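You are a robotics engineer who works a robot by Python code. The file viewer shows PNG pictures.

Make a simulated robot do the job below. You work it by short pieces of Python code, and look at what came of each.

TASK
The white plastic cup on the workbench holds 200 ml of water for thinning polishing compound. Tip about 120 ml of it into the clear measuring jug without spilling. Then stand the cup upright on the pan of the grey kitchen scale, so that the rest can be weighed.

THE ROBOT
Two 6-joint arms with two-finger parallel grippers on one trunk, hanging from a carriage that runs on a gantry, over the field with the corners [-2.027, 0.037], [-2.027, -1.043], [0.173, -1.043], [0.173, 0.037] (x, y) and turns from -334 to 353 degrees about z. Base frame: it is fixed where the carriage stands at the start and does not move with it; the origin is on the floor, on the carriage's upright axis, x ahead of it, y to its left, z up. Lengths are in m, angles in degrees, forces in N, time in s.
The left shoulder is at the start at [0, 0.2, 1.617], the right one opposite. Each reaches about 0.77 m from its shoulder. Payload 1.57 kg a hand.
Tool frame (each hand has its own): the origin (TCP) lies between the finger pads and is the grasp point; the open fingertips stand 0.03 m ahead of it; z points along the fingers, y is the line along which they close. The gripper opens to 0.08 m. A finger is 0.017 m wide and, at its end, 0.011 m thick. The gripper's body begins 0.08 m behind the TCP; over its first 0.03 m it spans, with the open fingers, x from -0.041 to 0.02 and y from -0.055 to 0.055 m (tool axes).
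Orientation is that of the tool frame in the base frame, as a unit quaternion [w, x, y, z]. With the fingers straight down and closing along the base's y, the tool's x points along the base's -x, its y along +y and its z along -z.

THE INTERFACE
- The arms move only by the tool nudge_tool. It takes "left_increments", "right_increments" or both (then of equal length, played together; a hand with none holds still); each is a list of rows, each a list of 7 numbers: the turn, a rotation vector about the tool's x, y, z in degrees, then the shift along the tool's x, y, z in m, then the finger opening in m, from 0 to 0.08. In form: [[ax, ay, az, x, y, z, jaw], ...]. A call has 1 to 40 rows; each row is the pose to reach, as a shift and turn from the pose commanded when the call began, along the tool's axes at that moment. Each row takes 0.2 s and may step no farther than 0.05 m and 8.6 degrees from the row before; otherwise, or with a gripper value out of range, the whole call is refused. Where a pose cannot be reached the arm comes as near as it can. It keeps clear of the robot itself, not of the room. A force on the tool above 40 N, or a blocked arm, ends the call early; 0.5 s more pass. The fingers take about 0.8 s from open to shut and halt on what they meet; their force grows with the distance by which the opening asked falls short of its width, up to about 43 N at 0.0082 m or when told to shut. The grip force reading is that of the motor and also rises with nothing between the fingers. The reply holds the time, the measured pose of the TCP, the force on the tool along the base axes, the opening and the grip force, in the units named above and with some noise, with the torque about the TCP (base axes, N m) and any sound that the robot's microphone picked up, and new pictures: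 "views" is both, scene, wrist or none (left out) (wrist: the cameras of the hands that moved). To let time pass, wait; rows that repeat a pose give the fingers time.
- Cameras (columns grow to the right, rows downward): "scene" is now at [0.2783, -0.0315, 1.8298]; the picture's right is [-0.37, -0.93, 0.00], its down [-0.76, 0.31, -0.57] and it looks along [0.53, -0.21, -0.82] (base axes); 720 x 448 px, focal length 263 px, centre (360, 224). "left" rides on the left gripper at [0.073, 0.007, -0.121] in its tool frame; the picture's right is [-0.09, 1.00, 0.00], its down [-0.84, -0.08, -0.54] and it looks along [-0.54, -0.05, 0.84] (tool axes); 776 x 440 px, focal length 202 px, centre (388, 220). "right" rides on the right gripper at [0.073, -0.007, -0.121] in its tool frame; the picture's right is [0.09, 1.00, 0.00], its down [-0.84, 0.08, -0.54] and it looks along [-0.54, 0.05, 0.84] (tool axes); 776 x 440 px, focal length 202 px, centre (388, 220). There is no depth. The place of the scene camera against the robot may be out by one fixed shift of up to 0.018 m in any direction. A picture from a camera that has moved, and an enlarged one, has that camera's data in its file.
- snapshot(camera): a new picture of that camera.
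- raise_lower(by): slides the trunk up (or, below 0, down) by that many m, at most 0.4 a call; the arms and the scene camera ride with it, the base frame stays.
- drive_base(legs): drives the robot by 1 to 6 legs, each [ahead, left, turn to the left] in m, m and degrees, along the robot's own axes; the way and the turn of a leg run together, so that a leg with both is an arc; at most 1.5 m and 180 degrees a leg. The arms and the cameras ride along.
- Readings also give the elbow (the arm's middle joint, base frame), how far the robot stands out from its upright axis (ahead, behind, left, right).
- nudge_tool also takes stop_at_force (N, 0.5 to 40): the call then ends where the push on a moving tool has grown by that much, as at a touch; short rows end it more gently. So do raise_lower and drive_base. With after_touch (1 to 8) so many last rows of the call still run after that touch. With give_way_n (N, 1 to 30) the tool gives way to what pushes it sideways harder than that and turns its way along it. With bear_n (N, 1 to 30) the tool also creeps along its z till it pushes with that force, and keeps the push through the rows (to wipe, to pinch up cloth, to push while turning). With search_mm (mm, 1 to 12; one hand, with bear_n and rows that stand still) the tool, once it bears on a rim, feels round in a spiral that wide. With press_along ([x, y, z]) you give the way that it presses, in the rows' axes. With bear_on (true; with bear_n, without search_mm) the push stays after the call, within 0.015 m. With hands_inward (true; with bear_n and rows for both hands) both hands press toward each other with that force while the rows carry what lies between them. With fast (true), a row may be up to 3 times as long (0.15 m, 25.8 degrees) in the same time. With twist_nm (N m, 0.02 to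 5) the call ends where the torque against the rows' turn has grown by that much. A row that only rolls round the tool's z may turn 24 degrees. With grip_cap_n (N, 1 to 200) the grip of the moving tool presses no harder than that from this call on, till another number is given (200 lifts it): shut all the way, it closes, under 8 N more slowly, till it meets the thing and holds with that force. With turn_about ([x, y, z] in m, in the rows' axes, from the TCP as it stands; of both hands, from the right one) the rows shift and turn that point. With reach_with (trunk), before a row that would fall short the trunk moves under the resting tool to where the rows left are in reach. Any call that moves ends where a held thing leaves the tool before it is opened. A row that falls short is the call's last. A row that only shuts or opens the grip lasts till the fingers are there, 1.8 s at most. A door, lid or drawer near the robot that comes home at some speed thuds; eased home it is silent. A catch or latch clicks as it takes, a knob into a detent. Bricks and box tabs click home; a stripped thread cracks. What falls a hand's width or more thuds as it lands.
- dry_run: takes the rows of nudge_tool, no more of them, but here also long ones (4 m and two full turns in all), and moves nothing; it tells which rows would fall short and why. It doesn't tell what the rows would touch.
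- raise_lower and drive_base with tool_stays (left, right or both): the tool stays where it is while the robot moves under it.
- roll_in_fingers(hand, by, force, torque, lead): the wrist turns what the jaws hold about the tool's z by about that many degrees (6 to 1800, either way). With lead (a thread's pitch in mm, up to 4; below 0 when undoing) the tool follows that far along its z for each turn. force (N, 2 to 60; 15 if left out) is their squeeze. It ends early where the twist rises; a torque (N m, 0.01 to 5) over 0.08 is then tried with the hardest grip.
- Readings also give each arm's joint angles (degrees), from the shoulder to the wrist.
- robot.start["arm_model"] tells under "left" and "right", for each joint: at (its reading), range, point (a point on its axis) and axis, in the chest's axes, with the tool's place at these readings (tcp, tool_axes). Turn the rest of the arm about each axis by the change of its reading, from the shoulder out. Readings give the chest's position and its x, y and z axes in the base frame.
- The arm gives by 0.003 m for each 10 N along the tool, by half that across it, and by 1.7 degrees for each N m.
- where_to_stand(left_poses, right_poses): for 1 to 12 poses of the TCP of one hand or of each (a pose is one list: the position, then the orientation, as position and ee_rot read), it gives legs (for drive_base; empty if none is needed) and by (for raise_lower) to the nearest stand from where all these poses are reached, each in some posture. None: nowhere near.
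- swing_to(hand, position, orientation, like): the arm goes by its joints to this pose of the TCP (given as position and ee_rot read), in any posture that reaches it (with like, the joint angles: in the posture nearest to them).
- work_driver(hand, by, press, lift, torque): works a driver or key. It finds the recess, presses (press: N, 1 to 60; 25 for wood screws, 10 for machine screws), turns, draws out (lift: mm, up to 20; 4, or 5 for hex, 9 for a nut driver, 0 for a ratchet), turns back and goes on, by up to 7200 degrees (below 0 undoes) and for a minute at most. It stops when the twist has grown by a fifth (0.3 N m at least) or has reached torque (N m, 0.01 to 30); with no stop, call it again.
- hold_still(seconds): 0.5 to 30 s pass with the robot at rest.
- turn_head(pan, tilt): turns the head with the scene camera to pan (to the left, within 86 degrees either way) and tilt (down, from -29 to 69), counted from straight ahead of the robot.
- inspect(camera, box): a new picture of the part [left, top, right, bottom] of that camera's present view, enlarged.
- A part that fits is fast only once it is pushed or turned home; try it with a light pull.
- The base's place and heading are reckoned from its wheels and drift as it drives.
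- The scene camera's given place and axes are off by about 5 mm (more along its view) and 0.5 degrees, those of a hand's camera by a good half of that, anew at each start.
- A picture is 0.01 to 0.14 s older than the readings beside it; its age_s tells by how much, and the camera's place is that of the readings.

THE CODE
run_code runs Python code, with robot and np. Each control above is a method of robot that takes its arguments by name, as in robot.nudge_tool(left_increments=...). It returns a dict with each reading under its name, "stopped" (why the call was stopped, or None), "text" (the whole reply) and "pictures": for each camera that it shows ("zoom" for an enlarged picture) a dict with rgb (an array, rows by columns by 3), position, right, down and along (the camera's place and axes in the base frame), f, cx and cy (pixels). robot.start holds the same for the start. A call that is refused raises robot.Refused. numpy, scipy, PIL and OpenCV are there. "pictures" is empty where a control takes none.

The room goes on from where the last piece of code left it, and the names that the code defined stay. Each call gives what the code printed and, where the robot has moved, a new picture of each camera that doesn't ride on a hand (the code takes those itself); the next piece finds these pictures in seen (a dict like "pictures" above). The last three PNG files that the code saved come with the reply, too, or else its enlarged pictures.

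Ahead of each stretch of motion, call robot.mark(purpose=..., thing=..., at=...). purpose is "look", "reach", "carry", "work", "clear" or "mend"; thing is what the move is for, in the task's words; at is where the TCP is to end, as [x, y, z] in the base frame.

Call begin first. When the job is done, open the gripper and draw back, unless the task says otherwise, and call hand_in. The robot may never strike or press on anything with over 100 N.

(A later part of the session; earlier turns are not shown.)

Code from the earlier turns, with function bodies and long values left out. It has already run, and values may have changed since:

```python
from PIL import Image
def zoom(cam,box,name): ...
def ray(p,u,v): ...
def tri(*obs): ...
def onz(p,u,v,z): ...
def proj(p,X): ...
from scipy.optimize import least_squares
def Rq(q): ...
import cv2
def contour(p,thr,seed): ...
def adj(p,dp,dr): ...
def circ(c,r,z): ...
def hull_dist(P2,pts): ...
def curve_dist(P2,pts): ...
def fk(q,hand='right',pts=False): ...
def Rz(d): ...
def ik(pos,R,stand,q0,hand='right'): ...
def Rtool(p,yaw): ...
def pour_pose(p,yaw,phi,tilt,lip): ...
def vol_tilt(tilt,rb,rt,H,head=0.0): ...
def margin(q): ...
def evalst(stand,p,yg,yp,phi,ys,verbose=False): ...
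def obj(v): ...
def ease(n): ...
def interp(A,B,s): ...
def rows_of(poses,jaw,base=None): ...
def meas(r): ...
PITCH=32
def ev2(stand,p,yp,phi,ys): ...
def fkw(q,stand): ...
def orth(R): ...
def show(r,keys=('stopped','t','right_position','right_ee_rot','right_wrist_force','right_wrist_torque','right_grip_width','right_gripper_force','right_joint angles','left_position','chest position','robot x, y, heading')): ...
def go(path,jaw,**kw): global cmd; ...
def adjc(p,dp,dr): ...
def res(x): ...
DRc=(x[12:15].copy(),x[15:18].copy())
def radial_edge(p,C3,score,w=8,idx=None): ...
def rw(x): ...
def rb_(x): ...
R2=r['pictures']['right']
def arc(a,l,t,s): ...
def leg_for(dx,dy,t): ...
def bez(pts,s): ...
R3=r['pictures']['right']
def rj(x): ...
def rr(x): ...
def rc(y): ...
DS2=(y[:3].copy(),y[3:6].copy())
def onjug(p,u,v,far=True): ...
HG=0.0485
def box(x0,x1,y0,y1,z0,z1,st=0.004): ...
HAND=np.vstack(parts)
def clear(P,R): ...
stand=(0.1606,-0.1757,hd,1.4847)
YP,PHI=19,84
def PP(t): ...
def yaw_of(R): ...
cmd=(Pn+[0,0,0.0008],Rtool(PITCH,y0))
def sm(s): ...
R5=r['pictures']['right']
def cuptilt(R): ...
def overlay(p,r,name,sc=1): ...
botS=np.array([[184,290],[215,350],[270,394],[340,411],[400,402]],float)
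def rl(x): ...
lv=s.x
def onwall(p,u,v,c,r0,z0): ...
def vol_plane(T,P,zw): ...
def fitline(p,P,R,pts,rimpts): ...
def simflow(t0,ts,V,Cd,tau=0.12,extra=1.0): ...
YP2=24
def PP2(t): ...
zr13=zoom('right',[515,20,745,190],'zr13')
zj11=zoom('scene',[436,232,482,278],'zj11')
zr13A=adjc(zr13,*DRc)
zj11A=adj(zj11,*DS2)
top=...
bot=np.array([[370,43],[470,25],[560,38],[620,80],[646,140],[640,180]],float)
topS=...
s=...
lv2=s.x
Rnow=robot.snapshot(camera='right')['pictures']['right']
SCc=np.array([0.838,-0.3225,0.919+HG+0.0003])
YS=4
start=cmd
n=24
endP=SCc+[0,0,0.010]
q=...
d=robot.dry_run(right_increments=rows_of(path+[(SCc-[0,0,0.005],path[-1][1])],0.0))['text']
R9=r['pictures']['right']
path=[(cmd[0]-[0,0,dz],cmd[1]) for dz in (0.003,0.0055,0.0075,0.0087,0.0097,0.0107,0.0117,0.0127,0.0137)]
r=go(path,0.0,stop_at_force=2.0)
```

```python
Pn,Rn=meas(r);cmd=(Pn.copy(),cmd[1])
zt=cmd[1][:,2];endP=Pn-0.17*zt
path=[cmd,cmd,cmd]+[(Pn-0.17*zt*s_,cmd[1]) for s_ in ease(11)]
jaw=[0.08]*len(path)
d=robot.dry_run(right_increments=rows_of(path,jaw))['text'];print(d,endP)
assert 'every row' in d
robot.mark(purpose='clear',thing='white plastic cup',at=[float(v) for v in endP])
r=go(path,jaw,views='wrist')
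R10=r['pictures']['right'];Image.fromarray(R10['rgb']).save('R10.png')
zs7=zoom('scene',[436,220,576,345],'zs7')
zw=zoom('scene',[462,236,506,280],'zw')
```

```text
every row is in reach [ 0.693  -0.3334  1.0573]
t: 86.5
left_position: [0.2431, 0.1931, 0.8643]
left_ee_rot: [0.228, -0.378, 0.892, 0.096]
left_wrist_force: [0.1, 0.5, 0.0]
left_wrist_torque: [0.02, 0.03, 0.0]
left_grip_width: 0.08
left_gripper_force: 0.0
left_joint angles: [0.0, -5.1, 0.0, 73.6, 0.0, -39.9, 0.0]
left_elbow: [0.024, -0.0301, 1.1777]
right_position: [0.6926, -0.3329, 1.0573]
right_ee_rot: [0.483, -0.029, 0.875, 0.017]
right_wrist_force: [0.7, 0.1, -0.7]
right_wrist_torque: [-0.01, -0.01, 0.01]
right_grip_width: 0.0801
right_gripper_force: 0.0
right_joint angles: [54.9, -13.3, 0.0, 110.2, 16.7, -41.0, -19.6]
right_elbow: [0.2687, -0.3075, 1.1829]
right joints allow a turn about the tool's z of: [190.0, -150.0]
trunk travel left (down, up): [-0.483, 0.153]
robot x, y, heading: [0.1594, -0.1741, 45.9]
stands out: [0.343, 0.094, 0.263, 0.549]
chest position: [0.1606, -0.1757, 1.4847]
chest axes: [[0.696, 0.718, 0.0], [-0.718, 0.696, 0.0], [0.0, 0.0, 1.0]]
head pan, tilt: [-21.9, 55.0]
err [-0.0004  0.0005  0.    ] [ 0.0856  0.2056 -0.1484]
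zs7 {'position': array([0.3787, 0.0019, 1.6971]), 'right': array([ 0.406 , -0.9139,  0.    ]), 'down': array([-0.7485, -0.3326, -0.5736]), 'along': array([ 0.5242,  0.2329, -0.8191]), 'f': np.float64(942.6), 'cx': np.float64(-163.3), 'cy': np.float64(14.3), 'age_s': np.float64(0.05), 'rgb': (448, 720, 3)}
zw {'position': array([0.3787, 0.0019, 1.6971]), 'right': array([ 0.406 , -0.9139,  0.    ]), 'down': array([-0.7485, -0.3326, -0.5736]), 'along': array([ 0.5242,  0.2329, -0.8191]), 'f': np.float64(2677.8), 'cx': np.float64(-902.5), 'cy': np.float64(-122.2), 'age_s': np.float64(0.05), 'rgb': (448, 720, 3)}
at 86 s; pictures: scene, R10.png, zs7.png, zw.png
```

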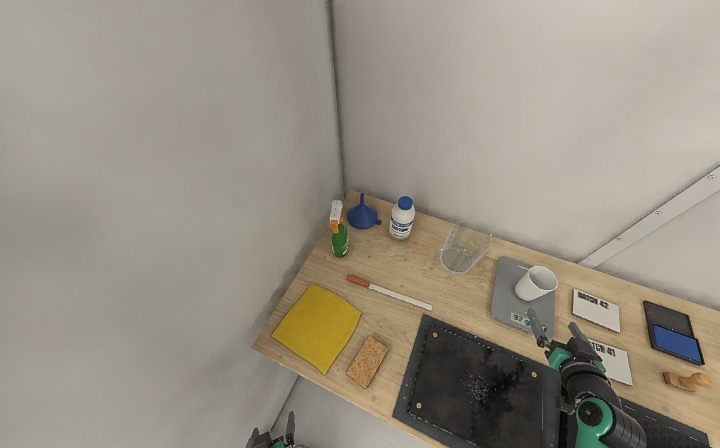

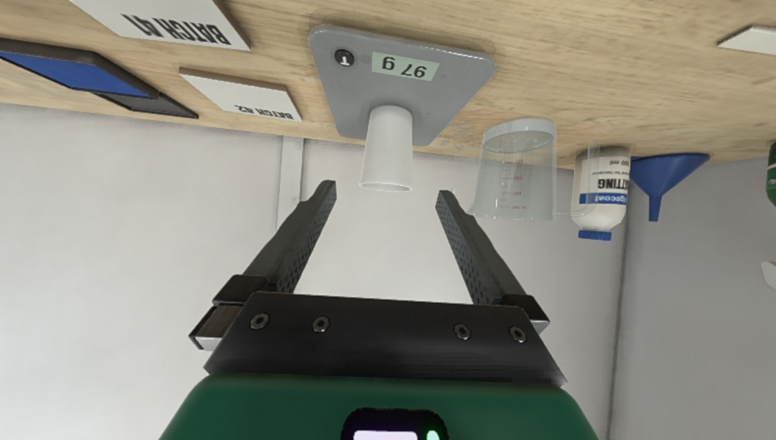

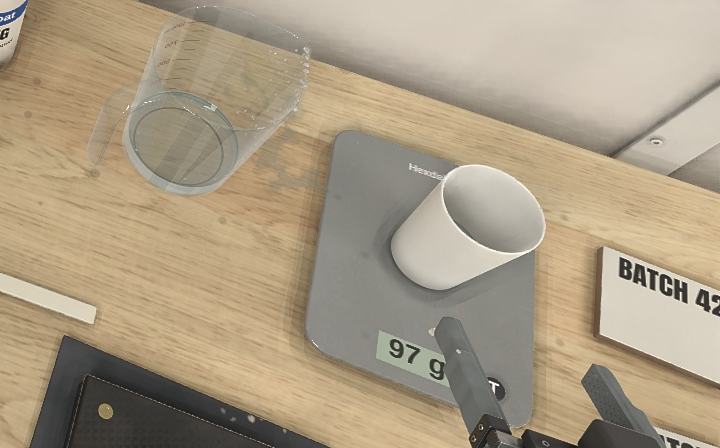

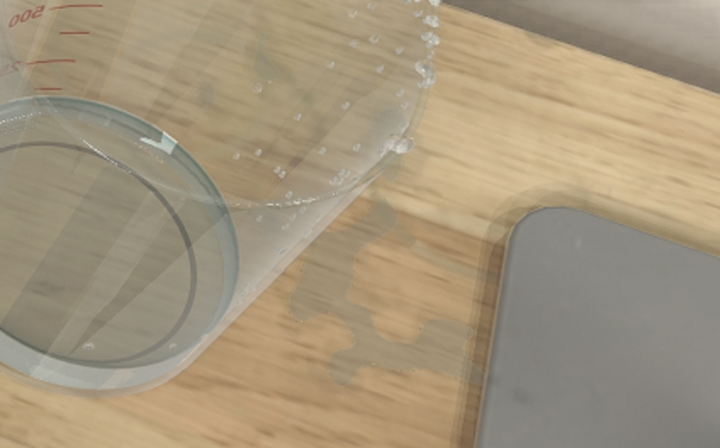

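Request:
hand_in()

```text
Handed in.
```

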